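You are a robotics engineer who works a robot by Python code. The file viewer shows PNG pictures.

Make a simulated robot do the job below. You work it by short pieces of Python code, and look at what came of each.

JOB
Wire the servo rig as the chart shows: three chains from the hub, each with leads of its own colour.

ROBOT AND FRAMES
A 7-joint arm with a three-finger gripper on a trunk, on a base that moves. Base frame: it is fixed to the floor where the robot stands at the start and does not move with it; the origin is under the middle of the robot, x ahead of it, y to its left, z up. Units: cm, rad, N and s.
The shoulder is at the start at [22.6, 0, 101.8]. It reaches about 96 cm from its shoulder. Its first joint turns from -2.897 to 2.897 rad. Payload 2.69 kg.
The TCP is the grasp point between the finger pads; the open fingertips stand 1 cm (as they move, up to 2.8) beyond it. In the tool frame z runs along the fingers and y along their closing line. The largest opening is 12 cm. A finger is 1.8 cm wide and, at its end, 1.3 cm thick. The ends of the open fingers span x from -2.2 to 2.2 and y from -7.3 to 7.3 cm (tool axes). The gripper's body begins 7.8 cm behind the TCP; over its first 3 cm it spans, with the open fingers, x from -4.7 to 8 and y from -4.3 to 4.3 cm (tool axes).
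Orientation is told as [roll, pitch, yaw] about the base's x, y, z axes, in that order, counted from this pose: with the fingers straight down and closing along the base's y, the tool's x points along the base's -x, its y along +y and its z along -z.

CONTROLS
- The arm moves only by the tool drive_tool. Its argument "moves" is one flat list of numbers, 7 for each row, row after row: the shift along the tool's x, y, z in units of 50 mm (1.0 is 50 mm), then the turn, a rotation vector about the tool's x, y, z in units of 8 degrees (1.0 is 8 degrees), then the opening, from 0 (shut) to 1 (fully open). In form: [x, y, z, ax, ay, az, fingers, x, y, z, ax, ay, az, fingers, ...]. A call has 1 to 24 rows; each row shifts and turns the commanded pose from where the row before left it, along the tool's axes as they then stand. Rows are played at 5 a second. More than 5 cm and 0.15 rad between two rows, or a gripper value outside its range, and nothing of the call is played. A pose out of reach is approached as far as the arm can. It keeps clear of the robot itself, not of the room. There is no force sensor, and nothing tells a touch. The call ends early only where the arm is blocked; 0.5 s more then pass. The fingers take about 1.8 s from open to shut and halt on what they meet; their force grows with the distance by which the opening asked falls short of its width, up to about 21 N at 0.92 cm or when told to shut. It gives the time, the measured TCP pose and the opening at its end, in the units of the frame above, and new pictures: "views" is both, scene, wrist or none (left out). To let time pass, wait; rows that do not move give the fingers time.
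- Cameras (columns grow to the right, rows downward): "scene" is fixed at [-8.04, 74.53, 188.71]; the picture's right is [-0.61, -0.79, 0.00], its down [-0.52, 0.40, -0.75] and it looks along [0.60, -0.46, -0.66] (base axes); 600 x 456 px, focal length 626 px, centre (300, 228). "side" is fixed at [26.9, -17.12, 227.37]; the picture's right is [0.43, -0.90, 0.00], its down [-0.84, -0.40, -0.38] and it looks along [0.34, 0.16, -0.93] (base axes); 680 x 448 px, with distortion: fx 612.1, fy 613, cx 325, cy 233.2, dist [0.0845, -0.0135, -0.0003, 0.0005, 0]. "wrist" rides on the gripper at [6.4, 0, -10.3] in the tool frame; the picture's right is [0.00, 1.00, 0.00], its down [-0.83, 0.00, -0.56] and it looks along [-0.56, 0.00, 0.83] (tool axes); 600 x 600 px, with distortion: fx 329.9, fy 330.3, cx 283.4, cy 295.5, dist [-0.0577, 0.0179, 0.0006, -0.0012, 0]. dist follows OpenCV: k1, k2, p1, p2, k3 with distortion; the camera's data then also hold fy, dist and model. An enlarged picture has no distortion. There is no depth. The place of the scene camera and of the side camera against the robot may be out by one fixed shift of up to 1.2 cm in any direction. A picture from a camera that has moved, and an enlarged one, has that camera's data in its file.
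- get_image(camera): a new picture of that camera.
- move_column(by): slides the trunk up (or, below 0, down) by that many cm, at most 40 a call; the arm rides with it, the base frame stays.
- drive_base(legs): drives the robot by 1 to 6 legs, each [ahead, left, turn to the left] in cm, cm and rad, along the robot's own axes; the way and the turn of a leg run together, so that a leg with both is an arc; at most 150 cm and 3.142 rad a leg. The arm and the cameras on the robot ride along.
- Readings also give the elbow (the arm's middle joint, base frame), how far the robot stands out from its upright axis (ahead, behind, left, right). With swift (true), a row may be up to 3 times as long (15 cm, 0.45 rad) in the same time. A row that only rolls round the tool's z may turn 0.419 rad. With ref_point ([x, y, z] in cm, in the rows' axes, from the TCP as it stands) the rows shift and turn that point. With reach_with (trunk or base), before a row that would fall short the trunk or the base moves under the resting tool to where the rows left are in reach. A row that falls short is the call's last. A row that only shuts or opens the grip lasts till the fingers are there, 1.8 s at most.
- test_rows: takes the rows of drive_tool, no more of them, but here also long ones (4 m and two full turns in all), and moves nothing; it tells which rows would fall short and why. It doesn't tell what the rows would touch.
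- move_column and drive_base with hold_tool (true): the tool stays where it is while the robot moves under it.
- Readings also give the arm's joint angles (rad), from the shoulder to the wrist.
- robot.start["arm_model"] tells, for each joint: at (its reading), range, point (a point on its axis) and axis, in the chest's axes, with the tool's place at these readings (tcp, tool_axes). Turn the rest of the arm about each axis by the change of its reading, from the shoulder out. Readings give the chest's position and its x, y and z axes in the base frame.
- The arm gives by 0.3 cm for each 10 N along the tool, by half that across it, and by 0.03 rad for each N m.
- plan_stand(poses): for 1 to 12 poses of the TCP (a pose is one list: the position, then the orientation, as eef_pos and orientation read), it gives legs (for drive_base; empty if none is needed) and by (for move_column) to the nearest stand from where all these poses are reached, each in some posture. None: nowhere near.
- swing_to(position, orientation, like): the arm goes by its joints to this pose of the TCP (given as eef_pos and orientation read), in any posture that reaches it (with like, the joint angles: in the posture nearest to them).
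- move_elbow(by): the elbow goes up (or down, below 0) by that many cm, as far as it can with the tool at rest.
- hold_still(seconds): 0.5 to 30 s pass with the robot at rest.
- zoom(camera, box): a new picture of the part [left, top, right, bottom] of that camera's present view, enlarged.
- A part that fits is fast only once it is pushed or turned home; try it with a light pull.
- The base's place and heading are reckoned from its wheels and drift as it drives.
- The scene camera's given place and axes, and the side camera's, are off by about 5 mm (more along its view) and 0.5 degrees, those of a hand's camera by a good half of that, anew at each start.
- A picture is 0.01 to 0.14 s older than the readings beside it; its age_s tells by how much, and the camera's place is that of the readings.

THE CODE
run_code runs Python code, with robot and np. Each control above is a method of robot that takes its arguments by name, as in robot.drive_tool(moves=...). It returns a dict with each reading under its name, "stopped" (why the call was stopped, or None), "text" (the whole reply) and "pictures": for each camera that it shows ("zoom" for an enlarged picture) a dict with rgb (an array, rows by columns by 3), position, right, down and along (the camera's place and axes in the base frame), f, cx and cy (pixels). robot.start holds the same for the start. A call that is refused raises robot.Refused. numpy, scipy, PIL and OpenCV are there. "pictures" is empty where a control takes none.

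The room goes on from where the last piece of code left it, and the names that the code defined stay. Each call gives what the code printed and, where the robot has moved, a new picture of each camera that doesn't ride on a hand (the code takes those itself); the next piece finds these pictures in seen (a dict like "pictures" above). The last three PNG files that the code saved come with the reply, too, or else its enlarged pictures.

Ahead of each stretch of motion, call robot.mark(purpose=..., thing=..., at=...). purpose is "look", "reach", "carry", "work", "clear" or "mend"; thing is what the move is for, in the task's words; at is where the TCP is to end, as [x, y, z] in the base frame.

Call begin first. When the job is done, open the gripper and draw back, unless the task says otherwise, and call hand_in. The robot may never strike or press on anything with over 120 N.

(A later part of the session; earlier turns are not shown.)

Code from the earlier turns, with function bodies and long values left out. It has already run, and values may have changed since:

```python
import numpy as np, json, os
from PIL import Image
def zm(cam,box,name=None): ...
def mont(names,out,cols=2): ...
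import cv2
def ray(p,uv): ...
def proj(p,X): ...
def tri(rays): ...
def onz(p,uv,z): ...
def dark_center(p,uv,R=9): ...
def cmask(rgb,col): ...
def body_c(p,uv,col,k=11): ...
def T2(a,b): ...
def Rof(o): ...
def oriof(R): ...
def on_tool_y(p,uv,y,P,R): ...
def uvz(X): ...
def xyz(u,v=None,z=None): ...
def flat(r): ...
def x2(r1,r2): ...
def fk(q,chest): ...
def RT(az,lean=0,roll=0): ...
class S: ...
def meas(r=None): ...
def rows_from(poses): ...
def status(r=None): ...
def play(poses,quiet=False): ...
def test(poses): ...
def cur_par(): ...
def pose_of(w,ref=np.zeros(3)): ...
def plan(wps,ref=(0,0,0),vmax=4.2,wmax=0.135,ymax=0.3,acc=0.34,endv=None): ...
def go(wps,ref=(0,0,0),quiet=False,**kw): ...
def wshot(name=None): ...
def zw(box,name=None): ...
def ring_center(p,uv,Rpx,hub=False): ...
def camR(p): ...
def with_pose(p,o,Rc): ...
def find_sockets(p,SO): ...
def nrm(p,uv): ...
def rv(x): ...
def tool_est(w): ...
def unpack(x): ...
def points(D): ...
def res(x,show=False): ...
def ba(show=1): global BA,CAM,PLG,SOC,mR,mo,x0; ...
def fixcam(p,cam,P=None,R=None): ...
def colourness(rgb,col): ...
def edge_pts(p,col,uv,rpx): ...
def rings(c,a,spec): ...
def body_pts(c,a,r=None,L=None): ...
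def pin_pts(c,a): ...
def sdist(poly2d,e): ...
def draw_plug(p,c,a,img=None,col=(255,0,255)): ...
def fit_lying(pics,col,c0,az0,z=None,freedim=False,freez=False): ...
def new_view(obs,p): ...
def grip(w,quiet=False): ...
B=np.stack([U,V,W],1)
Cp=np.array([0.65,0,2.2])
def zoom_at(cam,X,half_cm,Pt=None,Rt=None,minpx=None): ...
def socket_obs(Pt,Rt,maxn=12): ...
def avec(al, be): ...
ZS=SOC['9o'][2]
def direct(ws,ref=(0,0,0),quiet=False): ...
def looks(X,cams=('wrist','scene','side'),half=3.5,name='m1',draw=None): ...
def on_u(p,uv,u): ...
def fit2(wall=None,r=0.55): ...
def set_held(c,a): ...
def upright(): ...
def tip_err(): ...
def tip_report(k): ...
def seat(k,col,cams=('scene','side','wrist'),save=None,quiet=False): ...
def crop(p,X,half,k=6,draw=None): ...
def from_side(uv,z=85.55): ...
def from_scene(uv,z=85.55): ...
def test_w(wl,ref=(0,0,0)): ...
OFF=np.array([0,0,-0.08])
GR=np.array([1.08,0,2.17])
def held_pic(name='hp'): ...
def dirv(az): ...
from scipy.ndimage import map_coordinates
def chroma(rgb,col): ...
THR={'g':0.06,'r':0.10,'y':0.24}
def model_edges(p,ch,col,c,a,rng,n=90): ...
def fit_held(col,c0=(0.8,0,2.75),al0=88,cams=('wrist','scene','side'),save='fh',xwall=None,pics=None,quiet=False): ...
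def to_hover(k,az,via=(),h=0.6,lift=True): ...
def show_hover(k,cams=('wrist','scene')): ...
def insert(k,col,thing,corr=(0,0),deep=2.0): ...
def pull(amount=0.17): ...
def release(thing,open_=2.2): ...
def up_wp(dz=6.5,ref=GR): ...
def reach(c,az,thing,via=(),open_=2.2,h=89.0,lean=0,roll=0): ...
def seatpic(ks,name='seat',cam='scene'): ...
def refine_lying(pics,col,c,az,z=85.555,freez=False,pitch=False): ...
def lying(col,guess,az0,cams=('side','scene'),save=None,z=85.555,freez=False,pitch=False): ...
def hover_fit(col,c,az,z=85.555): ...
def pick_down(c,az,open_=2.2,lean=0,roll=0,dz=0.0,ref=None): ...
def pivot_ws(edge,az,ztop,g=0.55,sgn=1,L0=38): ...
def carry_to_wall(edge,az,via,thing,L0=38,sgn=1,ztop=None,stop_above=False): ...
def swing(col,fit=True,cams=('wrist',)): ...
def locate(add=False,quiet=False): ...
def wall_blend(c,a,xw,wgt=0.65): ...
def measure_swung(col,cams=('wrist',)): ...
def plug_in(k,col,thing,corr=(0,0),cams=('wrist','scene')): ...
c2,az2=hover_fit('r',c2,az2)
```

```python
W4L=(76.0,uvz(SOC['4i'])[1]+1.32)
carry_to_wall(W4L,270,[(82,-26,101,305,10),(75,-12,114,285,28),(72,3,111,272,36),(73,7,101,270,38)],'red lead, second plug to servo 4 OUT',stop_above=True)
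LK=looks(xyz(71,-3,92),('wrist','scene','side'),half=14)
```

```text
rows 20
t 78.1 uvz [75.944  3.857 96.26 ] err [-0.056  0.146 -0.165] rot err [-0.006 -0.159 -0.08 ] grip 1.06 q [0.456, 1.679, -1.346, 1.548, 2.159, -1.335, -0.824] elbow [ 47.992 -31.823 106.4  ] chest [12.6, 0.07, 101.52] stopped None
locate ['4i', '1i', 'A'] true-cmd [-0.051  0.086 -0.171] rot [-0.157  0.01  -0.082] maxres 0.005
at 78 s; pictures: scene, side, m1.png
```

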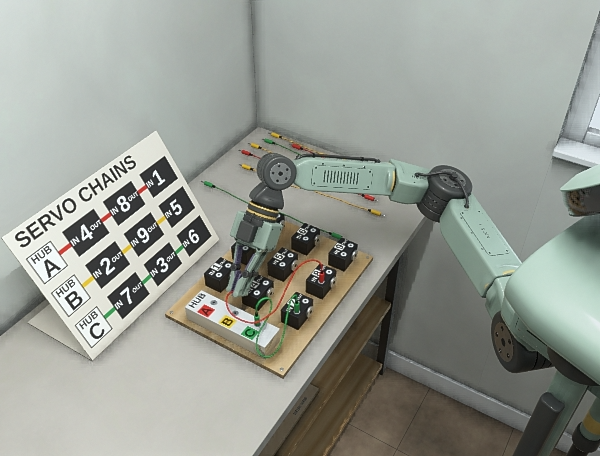

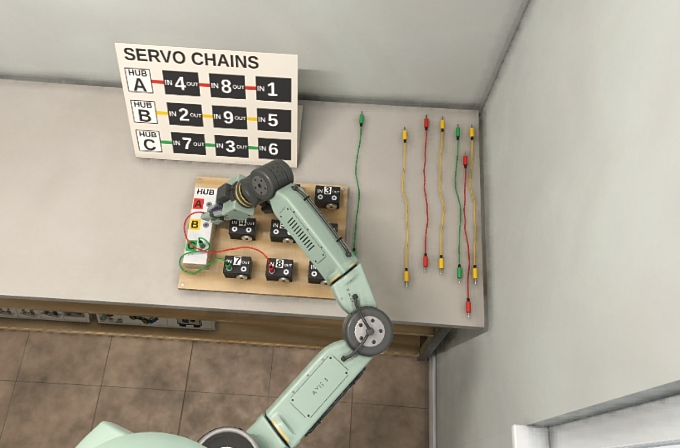

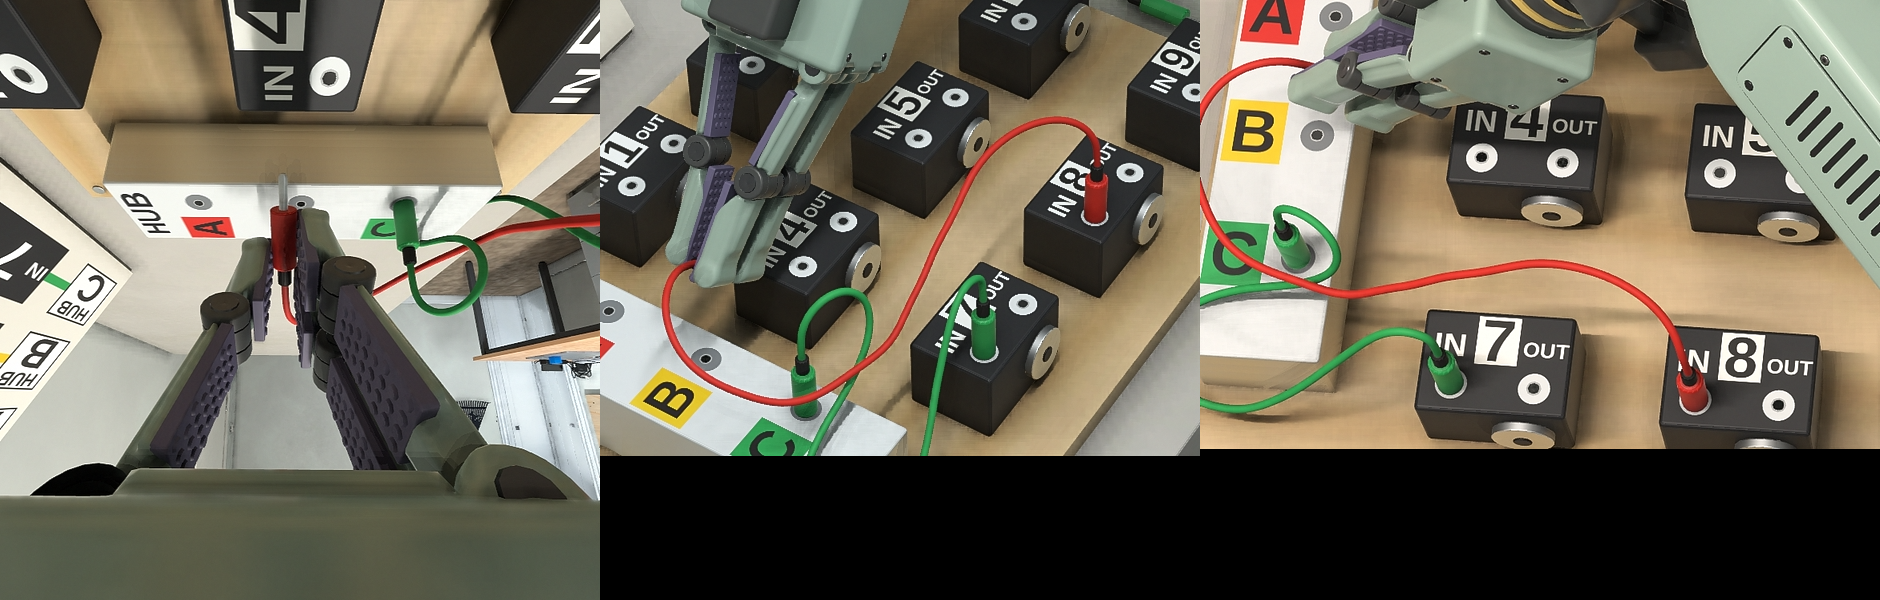

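```python
swing('r',fit=False);measure_swung('r')
LK=looks(xyz(71,0,92),('scene','side'),half=13)
```

```text
t 81.0 uvz [75.952  2.569 94.65 ] err [-0.076  0.043 -0.067] rot err [-0.057 -0.     0.127] grip 1.06 q [0.211, 1.925, -1.536, 1.468, 1.92, -1.641, -0.66] elbow [ 51.424 -23.575 114.24 ] chest [12.58, -0.0, 101.96] stopped None
locate ['4o', '1i', '1o', '7o'] true-cmd [-0.062  0.038 -0.049] rot [-0.109  0.015  0.132] maxres 0.002
pin by wall [ 0.884 -0.046  5.056]
held c [ 0.784 -0.006  2.752] alpha,beta [88.1  0.1] tip [ 0.875 -0.002  5.451] n [79] med 0.026
mono x 0.862 wall x 0.884 -> c [ 0.798 -0.006  2.719] tip [ 0.888 -0.003  5.418]
at 81 s; pictures: scene, side, fh.png, m1.png
```

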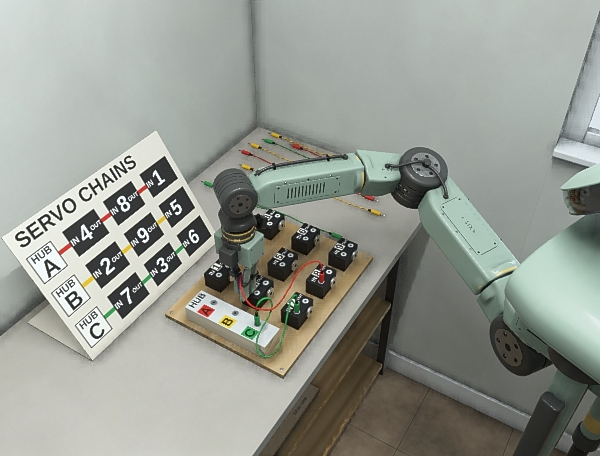

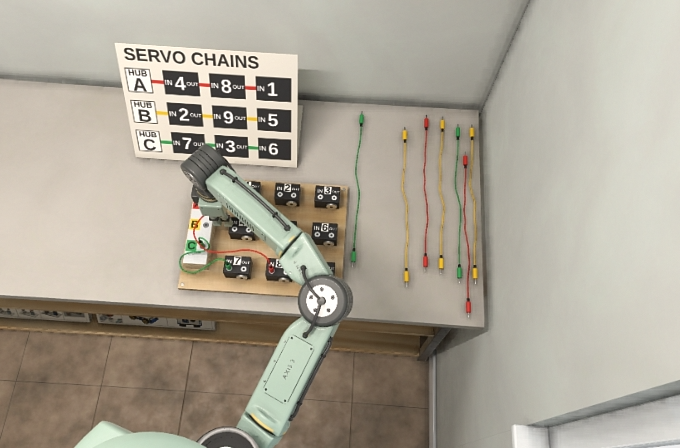

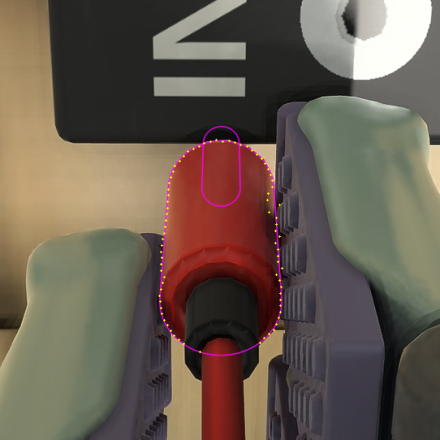

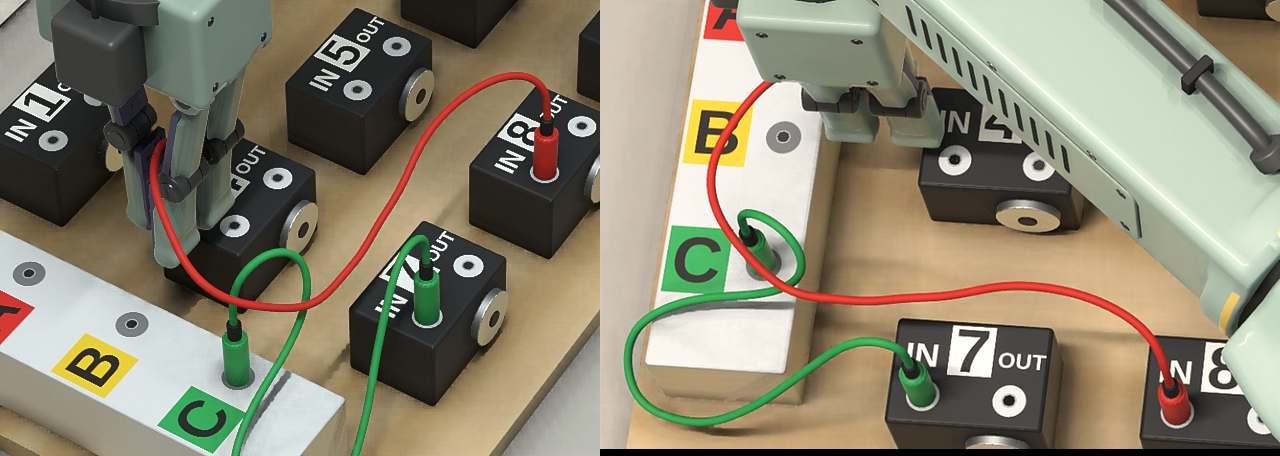

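```python
robot.mark(purpose='carry',thing='red lead, second plug to servo 4 OUT',at=list(SOC['4o']+[0,0,6]))
s=uvz(SOC['4o'])
to_hover('4o',285,via=[(75.5,1.5,ZS+8,275),(s[0],s[1]+0.5,ZS+10,285),(s[0],s[1],ZS+4,285)],h=0.5)
def show_hover(k,half=12):
    def dr(p,im):
        im=draw_plug(p,S.Pt+S.Rt@S.c,S.Rt@S.a,im);cv2.drawMarker(im,tuple(np.round(proj(p,SOC[k])).astype(int)),(0,255,255),cv2.MARKER_CROSS,7);return im
    ims=[]
    for cam,h in (('wrist',3.5),('scene',half),('side',half+2)):
        p=fixcam(zoom_at(cam,SOC[k]+[0,0,1.5],h,S.Pt,S.Rt),cam,S.Pt,S.Rt);im=dr(p,p['rgb'].copy()) if cam=='wrist' else p['rgb']
        ims.append(cv2.resize(im,(int(im.shape[1]*450/im.shape[0]),450),interpolation=cv2.INTER_AREA))
    Image.fromarray(np.concatenate(ims,1)).save('m1.png')
show_hover('4o')
```

```text
rows 8
t 83.1 uvz [74.432 -2.44  96.01 ] err [ 0.113  0.239 -0.215] rot err [ 0.103  0.042 -0.108] grip 1.06 q [0.358, 1.897, -1.443, 1.545, 1.923, -1.681, -0.969] elbow [ 48.863 -28.001 113.53 ] chest [12.59, -0.01, 101.91] stopped None
locate ['5i', '1i', '1o', '7o', 'A'] true-cmd [ 0.017  0.283 -0.093] rot [-0.313 -0.091 -0.335] maxres 0.051
tip - socket [-0.009  0.285  0.486] axis [-0.004  0.001 -1.   ]
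at 83 s; pictures: scene, side, m1.png
```

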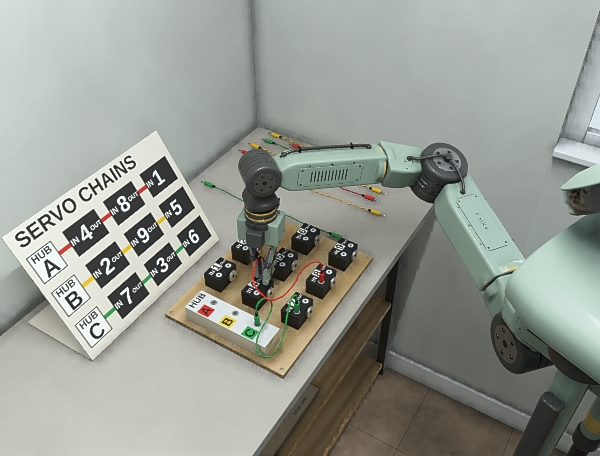

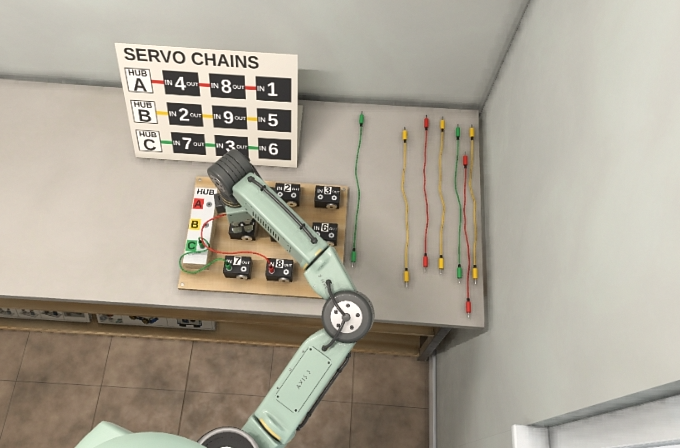

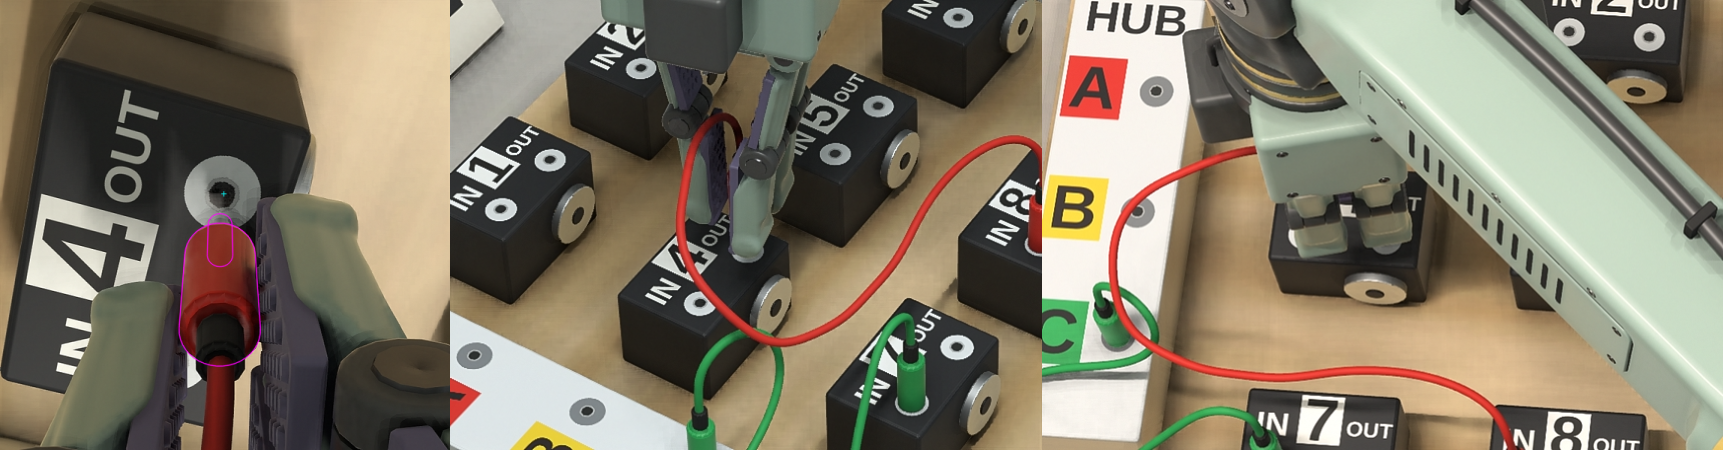

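```python
to_hover('4o',358,lift=False,h=0.5)
show_hover('4o')
```

```text
rows 12
t 85.9 uvz [73.685 -3.32  96.06 ] err [-0.119  0.047 -0.163] rot err [-0.024 -0.234  0.009] grip 1.06 q [0.346, 1.801, -1.349, 1.545, 1.834, -1.806, -2.217] elbow [ 49.753 -28.612 110.97 ] chest [12.61, 0.02, 101.95] stopped None
locate ['4i', '5i', '5o', 'B', '7o', '8o', '9i', '9o'] true-cmd [-0.026  0.015 -0.101] rot [ 0.041 -0.151 -0.014] maxres 0.003
tip - socket [-0.04   0.02   0.477] axis [-0.001  0.006 -1.   ]
at 86 s; pictures: scene, side, m1.png
```

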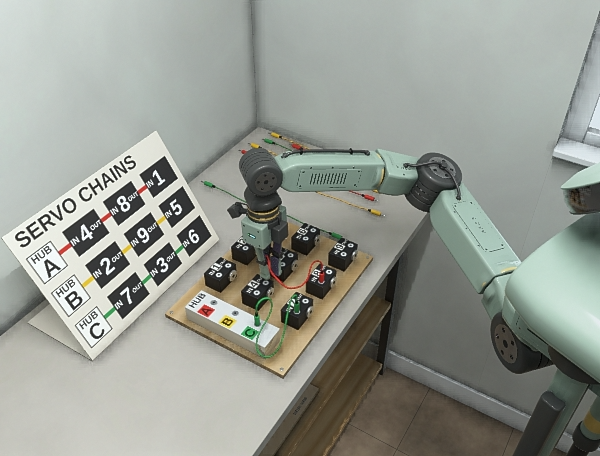

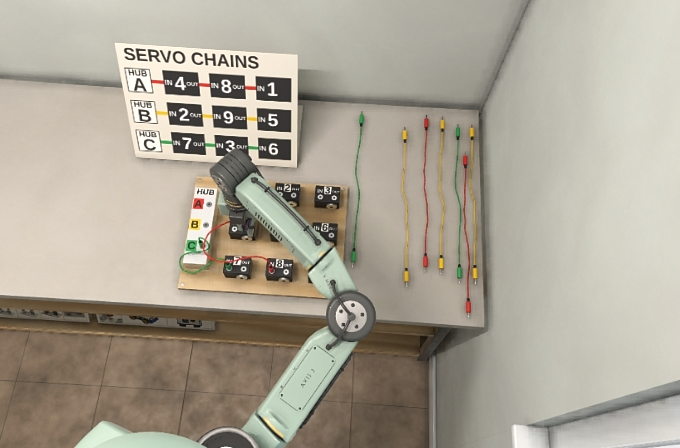

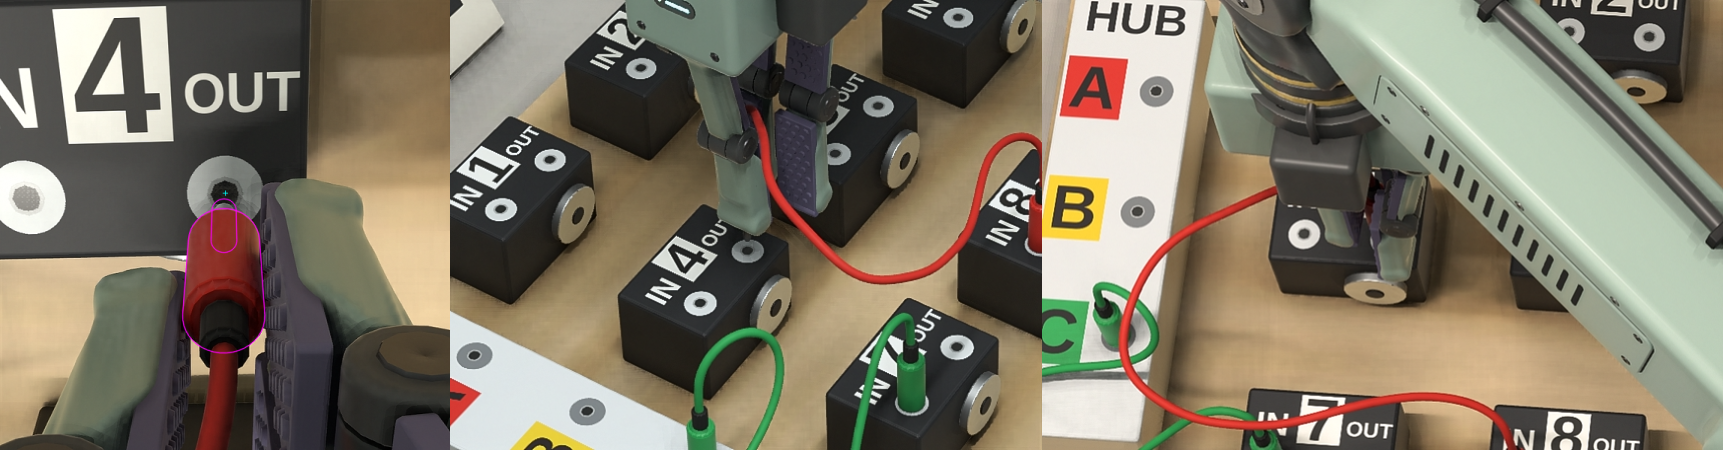

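```python
print(plug_in('4o','r','red lead: plug into servo 4 OUT',cams=('wrist',)))
```

```text
locate ['4i', '5i', '5o', 'B', '7o', '8o', '9i'] true-cmd [-0.094  0.025  0.316] rot [-0.003  0.223  0.075] maxres 0.006
tip - socket [-0.033  0.003 -1.578] axis [ 0.006 -0.001 -1.   ]
held c [ 0.804 -0.008  2.711] alpha,beta [89.1  0.1] tip [ 0.846 -0.003  5.411] n [77] med 0.055
lag 0.42 shoulder over socket [-0.059  0.006 -0.17 ]
pull: hand rose 0.005 lag -0.17
True
at 88 s; pictures: scene, side, fh.png
```

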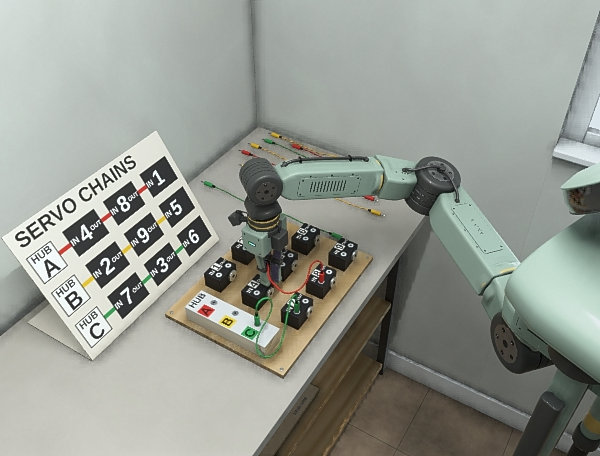

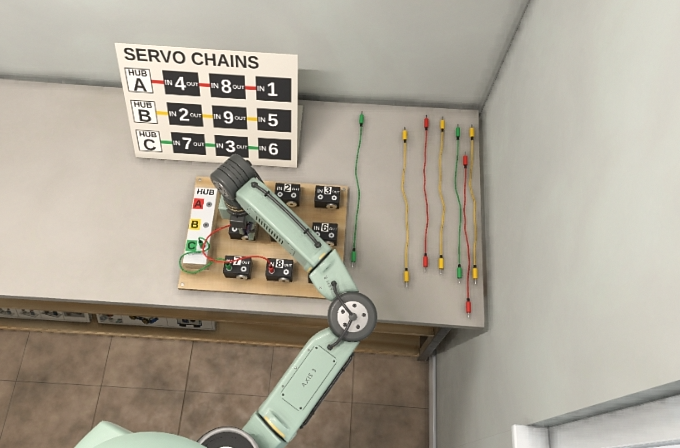

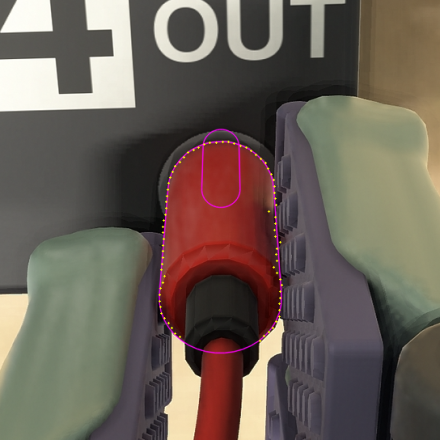

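```python
RM=0.544
def measure_swung(col,cams=('wrist',)):
    Wl=S.wall;sgn=Wl['sgn'];d=dirv(Wl['az'])*sgn
    xw=S.Rt.T@(xyz(*(Wl['edge']-0.29*d),Wl['ztop']-0.6)-S.Pt)
    c,a=fit_held(col,(0.8*sgn,0,2.7),90-2*sgn,cams=cams)
    set_held(*wall_blend(c,a,xw,0.6 if len(cams)==1 else 0.25))
def reach(c,az,thing,via=(),open_=2.2,h=89.0,lean=0,roll=0,up=8,ref=None):
    ref=GR if ref is None else ref
    robot.mark(purpose='reach',thing=thing,at=list(c+[0,0,2.2]))
    cu=uvz(c)
    wps=[up_wp(up,ref)]+[list(v)+[0,0,open_] if len(v)==4 else list(v) for v in via]+[[cu[0],cu[1],h,az,lean,roll,open_]]
    poses,_=plan(wps,ref,wmax=0.148,vmax=4.6)
    t=test(poses if len(poses)<=24 else poses[::-2][::-1])
    if 'every row' not in t: raise RuntimeError(t)
    go(wps,ref,wmax=0.148,vmax=4.6)
c1,az1=lying('r',PLG['R2n'],180)
release('red lead in servo 4 OUT')
reach(c1,az1,'red lead, first plug',via=[(75,-20,104,290),(uvz(c1)[0],-43,96,200)])
c1,az1=hover_fit('r',c1,az1)
seatpic(['4o','8i'])
```

```text
plug [ 71.134 -46.683  85.555] az 178.8 pitch 0.0 n [90, 76] med 0.019
rows 25
t 94.6 uvz [ 72.038 -46.908  91.01 ] err [-0.176 -0.203 -0.16 ] rot err [-0.114  0.115 -0.155] grip 2.17 q [0.829, 1.847, -1.655, 1.077, 1.855, -1.632, -0.106] elbow [ 37.133 -39.184 111.59 ] chest [12.63, -0.03, 101.9] stopped None
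locate [] true-cmd [ 0.    0.   -0.08] rot [0. 0. 0.] maxres None
plug [ 71.183 -46.486  85.555] az 179.8 pitch 0.0 n [85] med 0.007
wrist - fixed [0.048 0.197 0.   ] 1.0
at 95 s; pictures: scene, side, hv.png, seat.png
```

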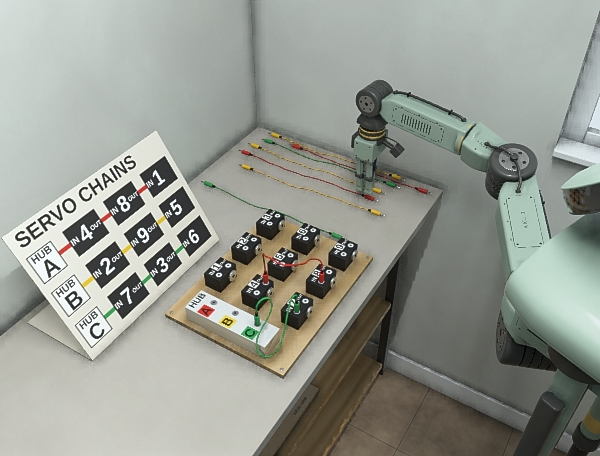

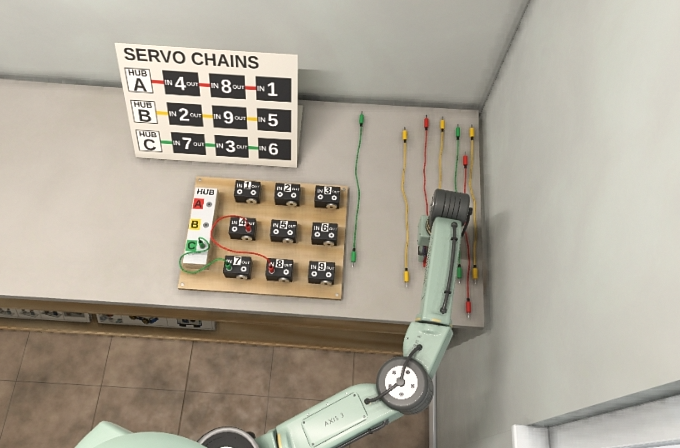

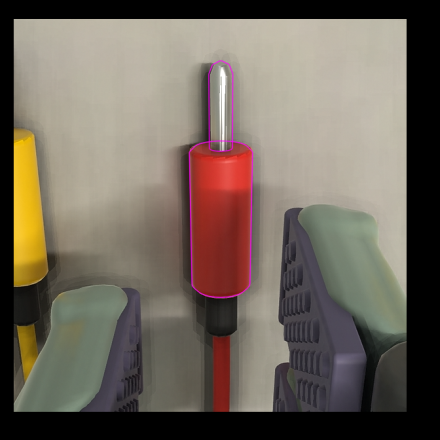

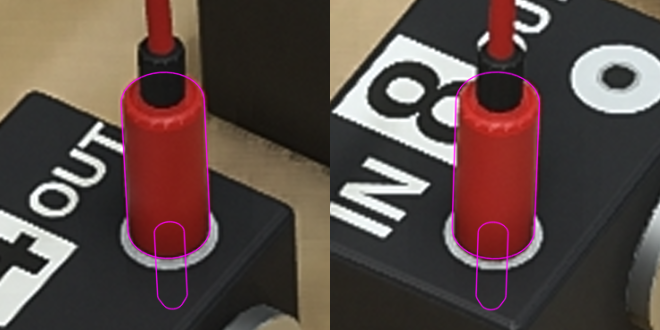

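```python
from scipy.sparse import coo_matrix
from scipy.sparse.csgraph import dijkstra
from scipy.spatial import cKDTree
CAB={}
def board_views():
    S.bv=[fixcam(zoom_at(cam,xyz(75,-8,93),h),cam) for cam,h in (('scene',26),('side',30))]
    return S.bv
def trace(a,b,col,views=None,step=0.35):
    views=views or S.bv
    A=uvz(SOC[a])+[0,0,3.5];Bq=uvz(SOC[b])+[0,0,3.5];m=(A+Bq)/2
    g=np.mgrid[m[0]-16:m[0]+16:step,m[1]-16:m[1]+16:step,85:110:step].reshape(3,-1).T
    X=g@B.T;d2=np.zeros(len(g))
    for p in views:
        mk=chroma(p['rgb'],col)>THR[col]*(1.0 if col!='y' else 1.15);dt=cv2.distanceTransform((~mk).astype(np.uint8),cv2.DIST_L2,3)
        uv=proj(p,X);d2+=(map_coordinates(dt,[uv[:,1],uv[:,0]],order=1,cval=99)*140/p['f'])**2
    k=d2<0.8**2;g=g[k];d2=d2[k];T=cKDTree(g);pr=T.query_pairs(step*1.8,output_type='ndarray')
    w=np.linalg.norm(g[pr[:,0]]-g[pr[:,1]],axis=1)*(1+150*(d2[pr[:,0]]+d2[pr[:,1]]))
    G=coo_matrix((w,(pr[:,0],pr[:,1])),shape=(len(g),)*2);i,j=T.query(A)[1],T.query(Bq)[1]
    D,pre=dijkstra(G,False,i,return_predecessors=True)
    if not np.isfinite(D[j]): print(a,b,'no trace');return None
    path=[j]
    while path[-1]!=i: path.append(pre[path[-1]])
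    q=g[path[::-1]];q=np.stack([np.convolve(np.pad(q[:,k],2,'edge'),np.ones(5)/5,'valid') for k in range(3)],1)
    L=np.r_[0,np.cumsum(np.linalg.norm(np.diff(q,axis=0),axis=1))];t=np.linspace(0,L[-1],15)
    CAB[(a,b)]=q
    print(a,b,'len',round(L[-1],1),' '.join('(%.1f,%.1f,%.1f)'%tuple(np.interp(x,L,q[:,k]) for k in range(3)) for x in t));return q
bv=board_views();trace('4o','8i','r');trace('C','7i','g')
Image.fromarray(np.concatenate([bv[0]['rgb'][:449],bv[1]['rgb'][:449]],1)).save('m1.png')
```

```text
4o 8i len 34.5 (74.5,-3.4,94.0) (74.5,-3.2,96.4) (74.0,-2.3,98.6) (73.3,-1.4,100.8) (72.2,-0.1,102.5) (70.8,1.2,104.0) (68.6,2.1,104.6) (66.2,1.8,104.4) (65.0,0.0,103.4) (64.7,-2.0,102.1) (64.7,-4.2,101.0) (65.2,-6.2,99.6) (65.4,-8.1,98.1) (64.8,-9.7,96.3) (64.4,-10.1,94.0)
C 7i no trace
at 95 s; pictures: m1.png
```

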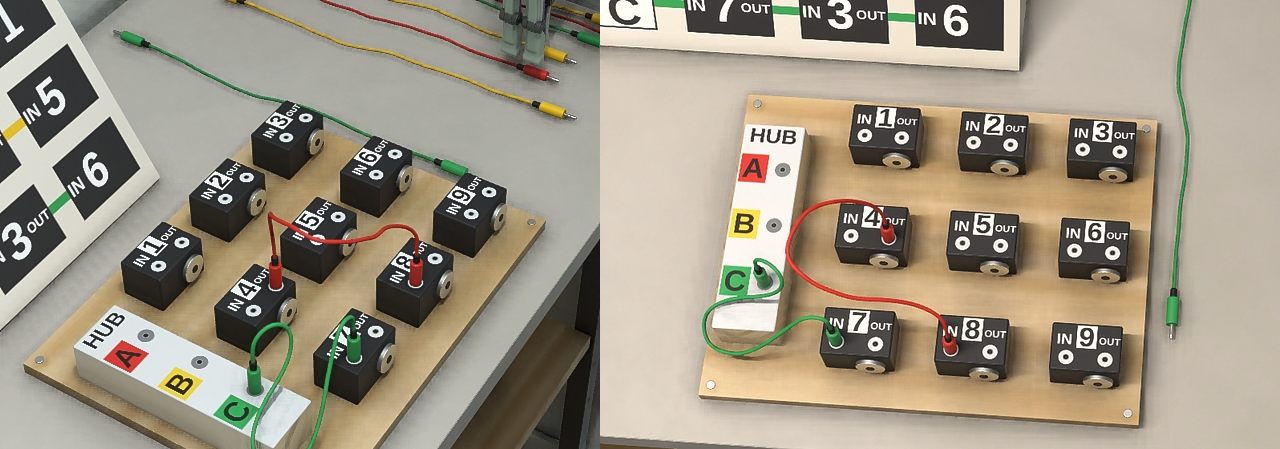

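```python
pick_down(c1,az1);held_pic()
wps=[[71.6,-46.5,89,180,2,0,0],[75,-46,108,180,18,0,0],[78,-42,124,180,38,0,0],[77,-15,128,190,42,0,0],[74,15,128,215,40,0,0],[68,34,123,235,30,0,0]]
poses,_=plan(wps,Cp,vmax=4.7);print(len(poses),test(poses[::-2][::-1]))
```

```text
t 96.5 uvz [ 72.143 -46.412  87.69 ] err [-0.119  0.078 -0.115] rot err [ 0.115 -0.057  0.172] grip 1.1 q [0.848, 1.801, -1.66, 1.134, 1.817, -1.588, -0.082] elbow [ 36.597 -39.685 109.61 ] chest [12.61, -0.02, 101.9] stopped None
27 every row is in reach
at 97 s; pictures: scene, side, hp.png
```

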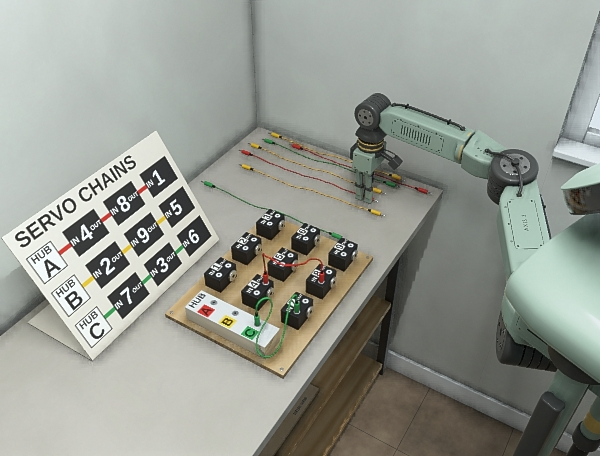

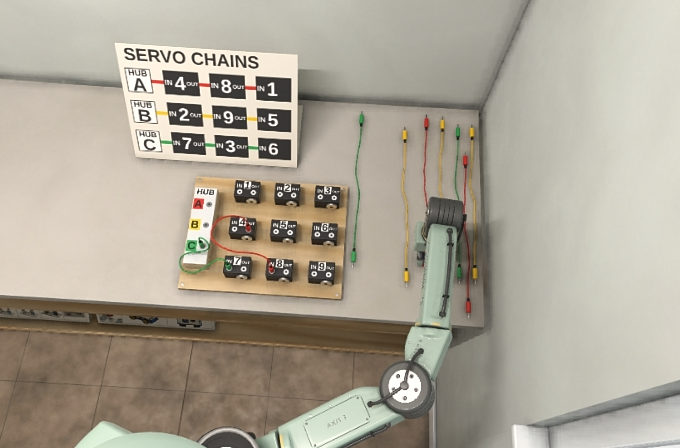

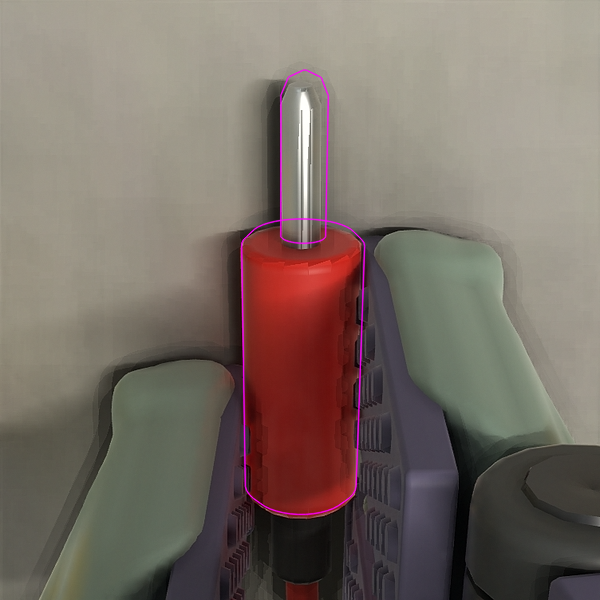

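```python
W1L=(85.6,uvz(SOC['1i'])[1]+1.32)
above,start,arc=pivot_ws(W1L,270,ZS-OFF[2])
S.wall=dict(edge=np.array(W1L),az=270,sgn=1,L0=38,ztop=ZS,thing='red lead, first plug to servo 4 IN')
robot.mark(purpose='carry',thing='red lead, first plug to servo 4 IN',at=list(xyz(above[:3])+[0,0,2]))
wps=[[71.6,-46.5,89,180,2,0,0],[75,-46,108,180,18,0,0],[78,-42,123,180,38,0,0],[77,-15,128,190,42,0,0],[74,15,128,215,40,0,0],[68,33,122,238,32,0,0],[70,30,111,255,32,0,0],[81,13,101,268,37,0,0],above]
poses,ws=plan(wps,Cp,vmax=4.5,wmax=0.14);print(len(poses))
print(test(poses[::-2][::-1]))
# cut where the free end still trails on the table, so that no halt sets it swinging
k=[i for i,w in enumerate(ws) if w[2]>114][0];print(k,len(poses)-k)
for a_,b_ in ((0,k),(k,k+24),(k+24,len(poses))): print(ws[min(b_,len(ws))-1][:5])
```

```text
39
every row is in reach
7 32
[ 75.785 -45.625 111.812 180.     22.585]
[ 71.568  27.652 108.521 258.67   32.485]
[ 85.6     4.553  94.291 270.     38.   ]
at 97 s; pictures: scene, side
```

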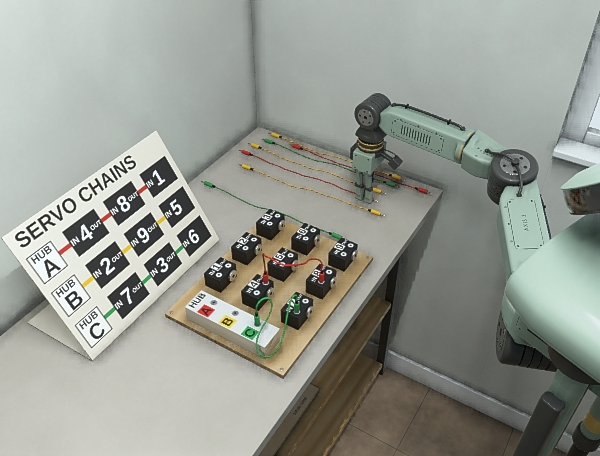

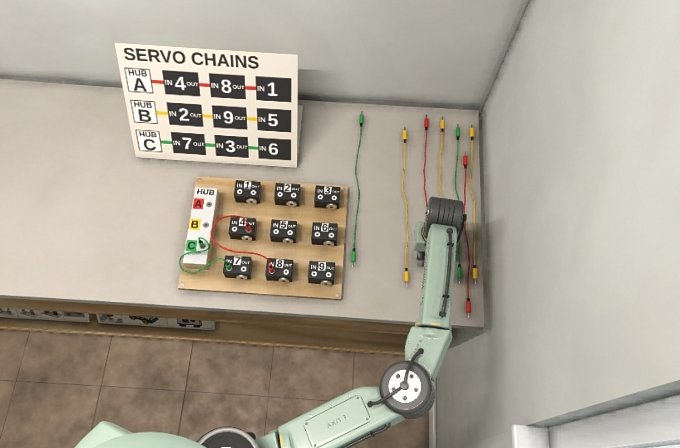

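```python
go([[71.6,-46.5,89,180,2,0,0],[75,-46,106,180,18,0,0],[78,-44,119,180,34,0,0]],Cp,vmax=4.6,quiet=True)
go([[78,-36,126,182,40,0,0],[77,-12,128,192,42,0,0],[74,15,128,215,40,0,0],[69,33,122,238,32,0,0],[69,33,114,250,32,0,0]],Cp,vmax=4.8,wmax=0.148)
go([[80,14,102,267,37,0,0],above],Cp);locate()
LK=looks(xyz(78,14,90),('wrist','scene','side'),half=24)
```

```text
rows 21
t 103.8 uvz [ 68.7    32.694 115.91 ] err [-0.09   0.272 -0.3  ] rot err [-0.006  0.029 -0.284] grip 1.1 q [-0.339, 1.862, -0.972, 1.255, 1.63, -1.662, 0.106] elbow [ 54.886  -6.06  113.93 ] chest [12.65, 0.11, 101.67] stopped None
rows 12
t 106.7 uvz [85.443  3.898 96.35 ] err [-0.157  0.187 -0.075] rot err [0.056 0.013 0.145] grip 1.1 q [0.086, 1.426, -0.883, 1.065, 1.662, -1.726, -0.941] elbow [ 54.679 -21.55   99.02 ] chest [12.6, 0.07, 102.41] stopped None
locate ['1i', 'A', 'B'] true-cmd [-0.164 -0.006  0.041] rot [-0.083 -0.078  0.016] maxres 0.008
at 107 s; pictures: scene, side, m1.png
```

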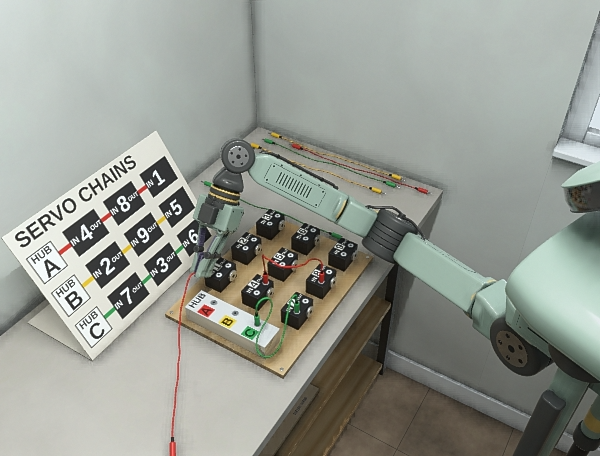

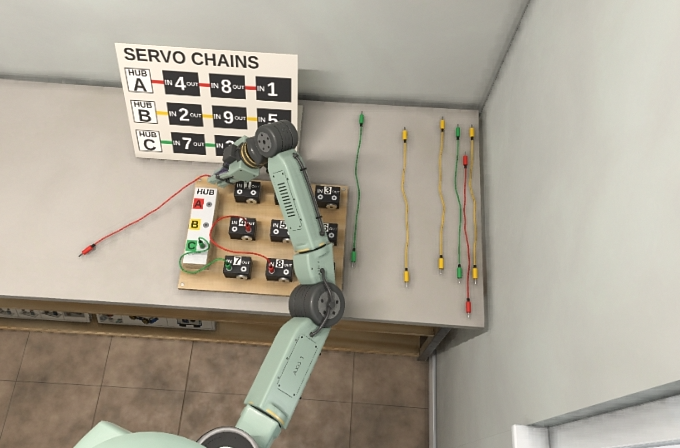

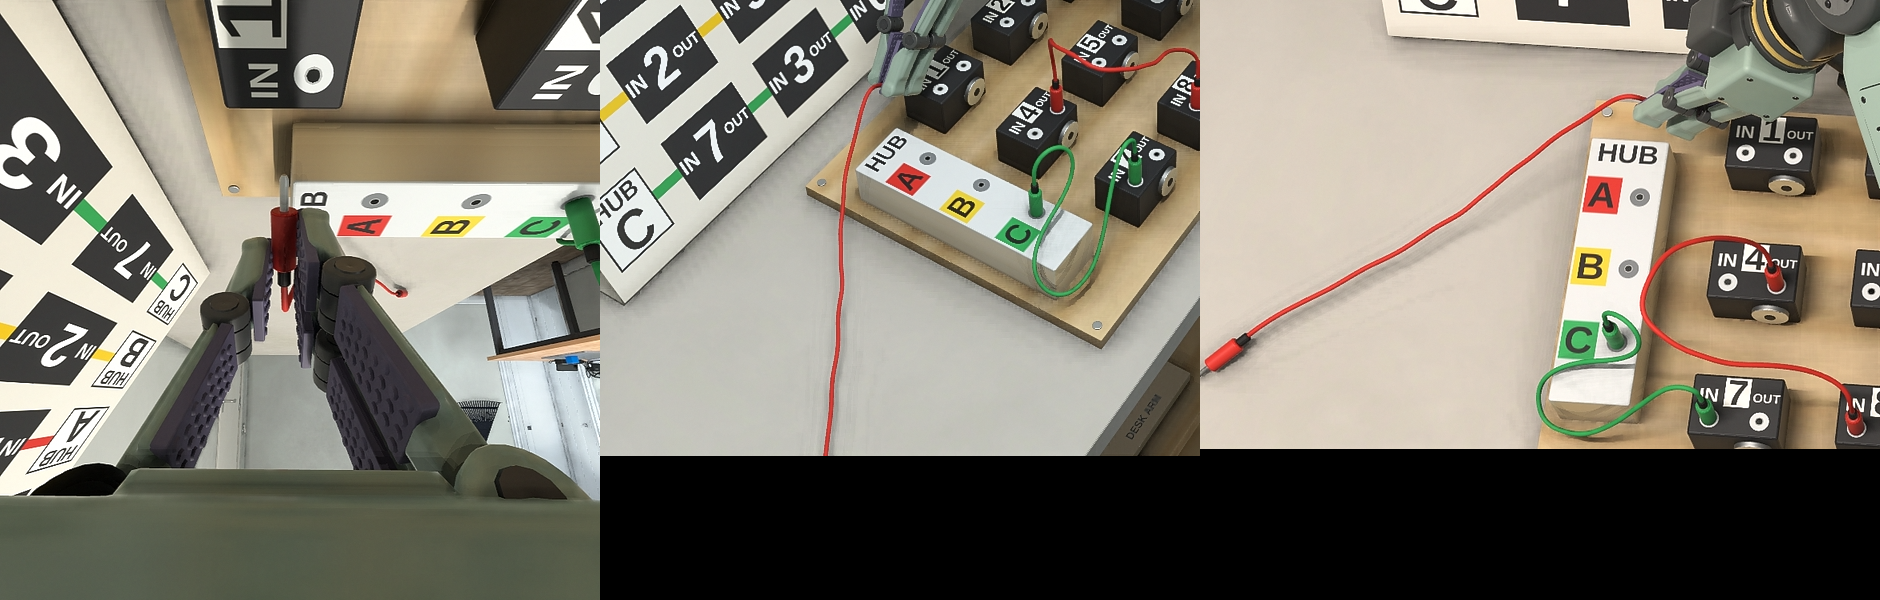

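```python
swing('r',fit=False);measure_swung('r')
robot.mark(purpose='carry',thing='red lead, first plug to servo 4 IN',at=list(SOC['4i']+[0,0,6]))
to_hover('4i',270,via=[(80,1.2,ZS+1.2,270)],h=0.5)
show_hover('4i')
```

```text
t 109.7 uvz [85.537  2.555 94.62 ] err [-0.147 -0.015  0.01 ] rot err [ 0.23  -0.229  0.185] grip 1.1 q [-0.066, 1.679, -1.253, 0.955, 1.475, -1.887, -0.915] elbow [ 56.291 -15.216 106.89 ] chest [12.63, 0.09, 102.04] stopped None
locate ['1o', '4i', 'B'] true-cmd [-0.06   0.07  -0.007] rot [-0.021  0.196  0.088] maxres 0.023
pin by wall [0.945 0.02  4.995]
held c [ 0.822 -0.007  2.606] alpha,beta [87.8  0. ] tip [ 0.925 -0.005  5.304] n [78] med 0.031
mono x 0.913 wall x 0.965 -> c [ 0.85  -0.007  2.536] tip [ 0.953 -0.005  5.234]
rows 6
t 111.7 uvz [74.483  0.702 95.88 ] err [-0.025 -0.082 -0.169] rot err [-0.127  0.204  0.015] grip 1.1 q [0.269, 1.763, -1.321, 1.534, 1.784, -1.791, -0.618] elbow [ 51.19  -26.271 109.77 ] chest [12.66, 0.05, 102.03] stopped None
locate ['1i', '1o', '7o'] true-cmd [ 0.008 -0.018 -0.101] rot [-0.033  0.036  0.026] maxres 0.003
tip - socket [ 0.004 -0.021  0.479] axis [-0.     0.003 -1.   ]
at 112 s; pictures: scene, side, fh.png, m1.png
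```

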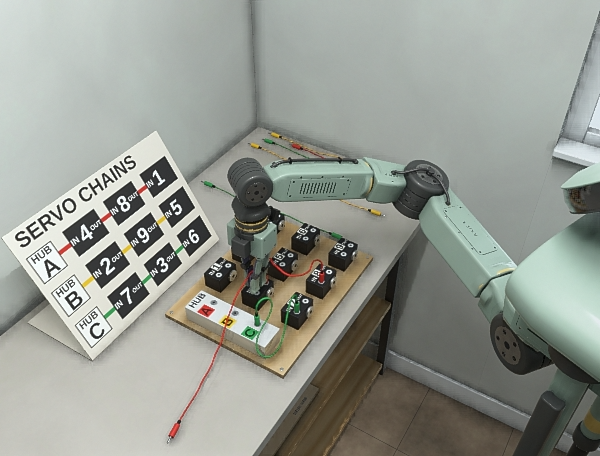

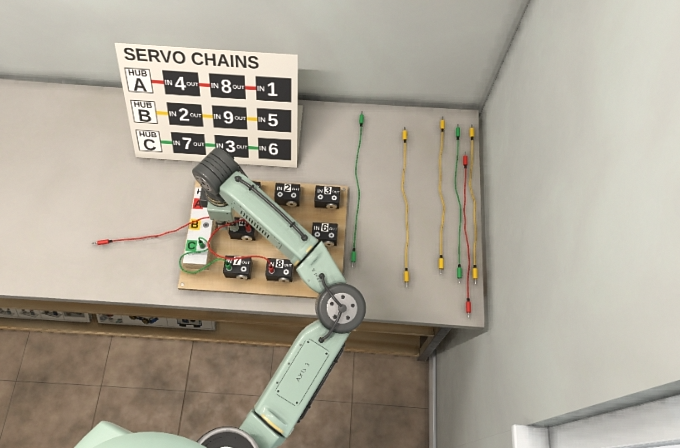

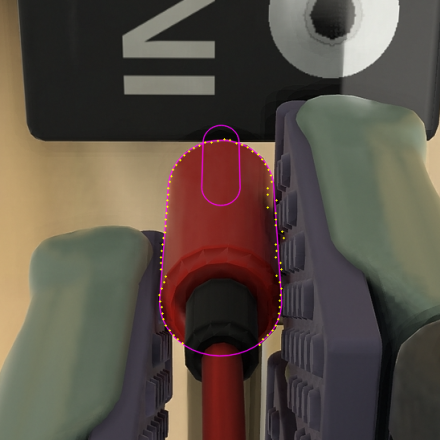

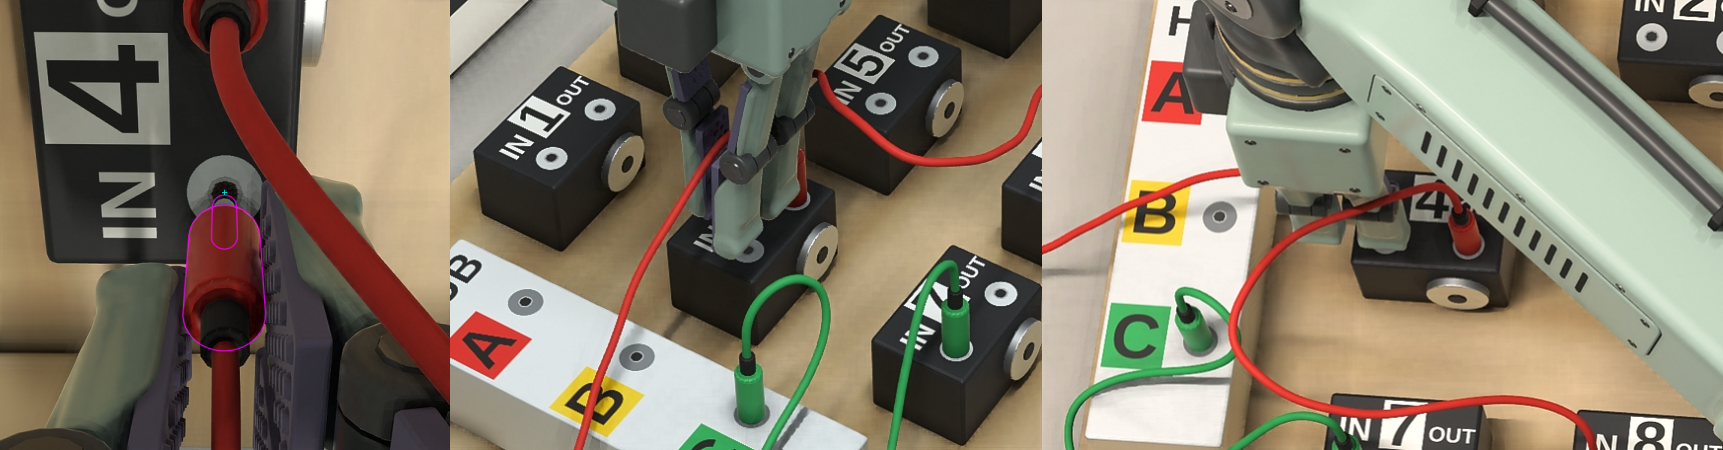

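```python
print(plug_in('4i','r','red lead: plug into servo 4 IN',cams=('wrist',)))
c2,az2=lying('r',from_side((103,242)),95,save='m1',freez=True,pitch=True)
```

```text
locate ['1i', '1o', '7o', 'A'] true-cmd [-0.019  0.01   0.402] rot [ 0.251 -0.119 -0.083] maxres 0.006
tip - socket [ 0.001  0.042 -1.498] axis [ 0.005  0.003 -1.   ]
held c [ 0.916 -0.007  2.39 ] alpha,beta [89.3 -0.4] tip [ 0.951 -0.025  5.09 ] n [72] med 0.032
lag 0.5 shoulder over socket [ 0.002 -0.001  0.046]
pull: hand rose -0.001 lag -0.17
True
plug [70.595 32.413 85.565] az 100.7 pitch -2.9 n [90, 86] med 0.016
at 114 s; pictures: scene, side, fh.png, m1.png
```

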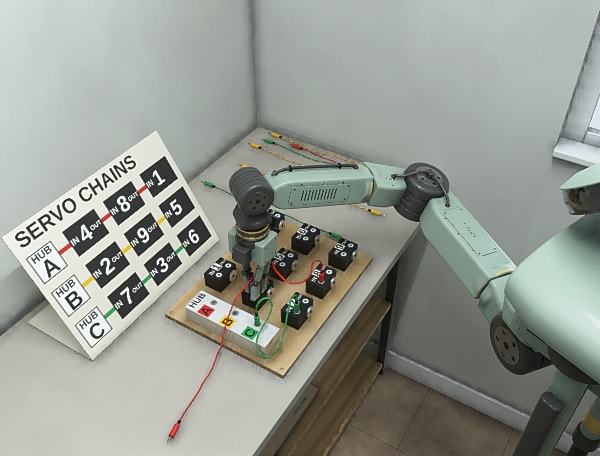

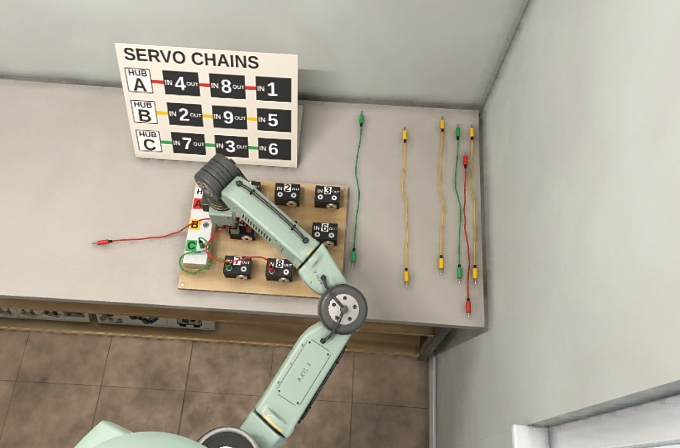

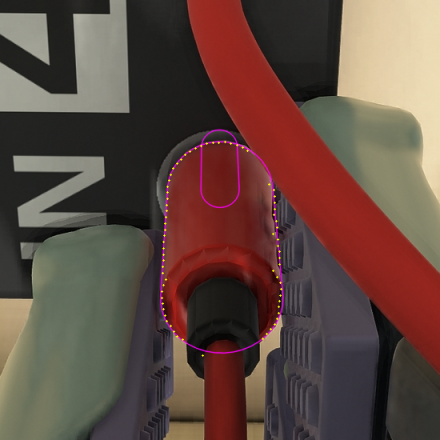

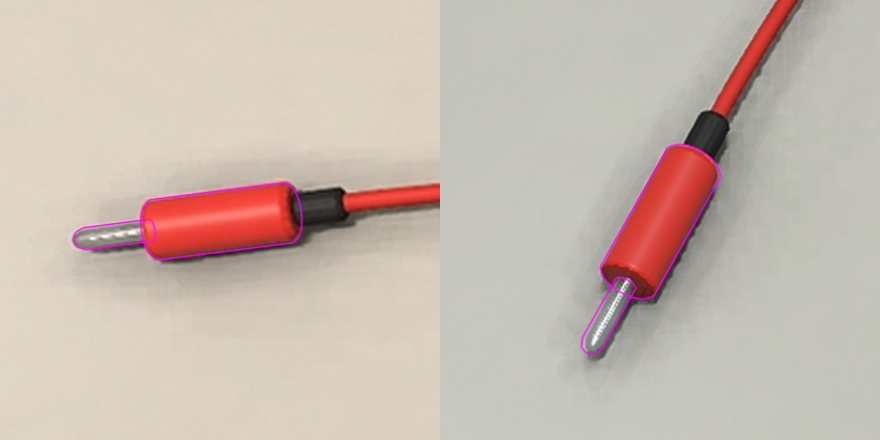

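```python
release('red lead in servo 4 IN')
reach(c2,az2,'red lead, second plug',via=[(77,12,104,220),(72,28,96,130)],up=9)
c2,az2=hover_fit('r',c2,az2)
seatpic(['4i','4o'],cam='side')
```

```text
rows 24
t 120.0 uvz [70.291 31.568 91.09 ] err [-0.505  0.215 -0.08 ] rot err [ 0.229  0.057 -0.139] grip 2.16 q [-0.476, 1.897, -1.716, 1.124, 1.93, -1.588, 2.594] elbow [ 54.5    -1.218 112.84 ] chest [12.56, -0.01, 101.74] stopped None
locate [] true-cmd [ 0.    0.   -0.08] rot [0. 0. 0.] maxres None
plug [70.974 32.166 85.555] az 102.4 pitch 0.0 n [85] med 0.008
wrist - fixed [ 0.379 -0.248 -0.01 ] 1.7
at 120 s; pictures: scene, side, hv.png, seat.png
```

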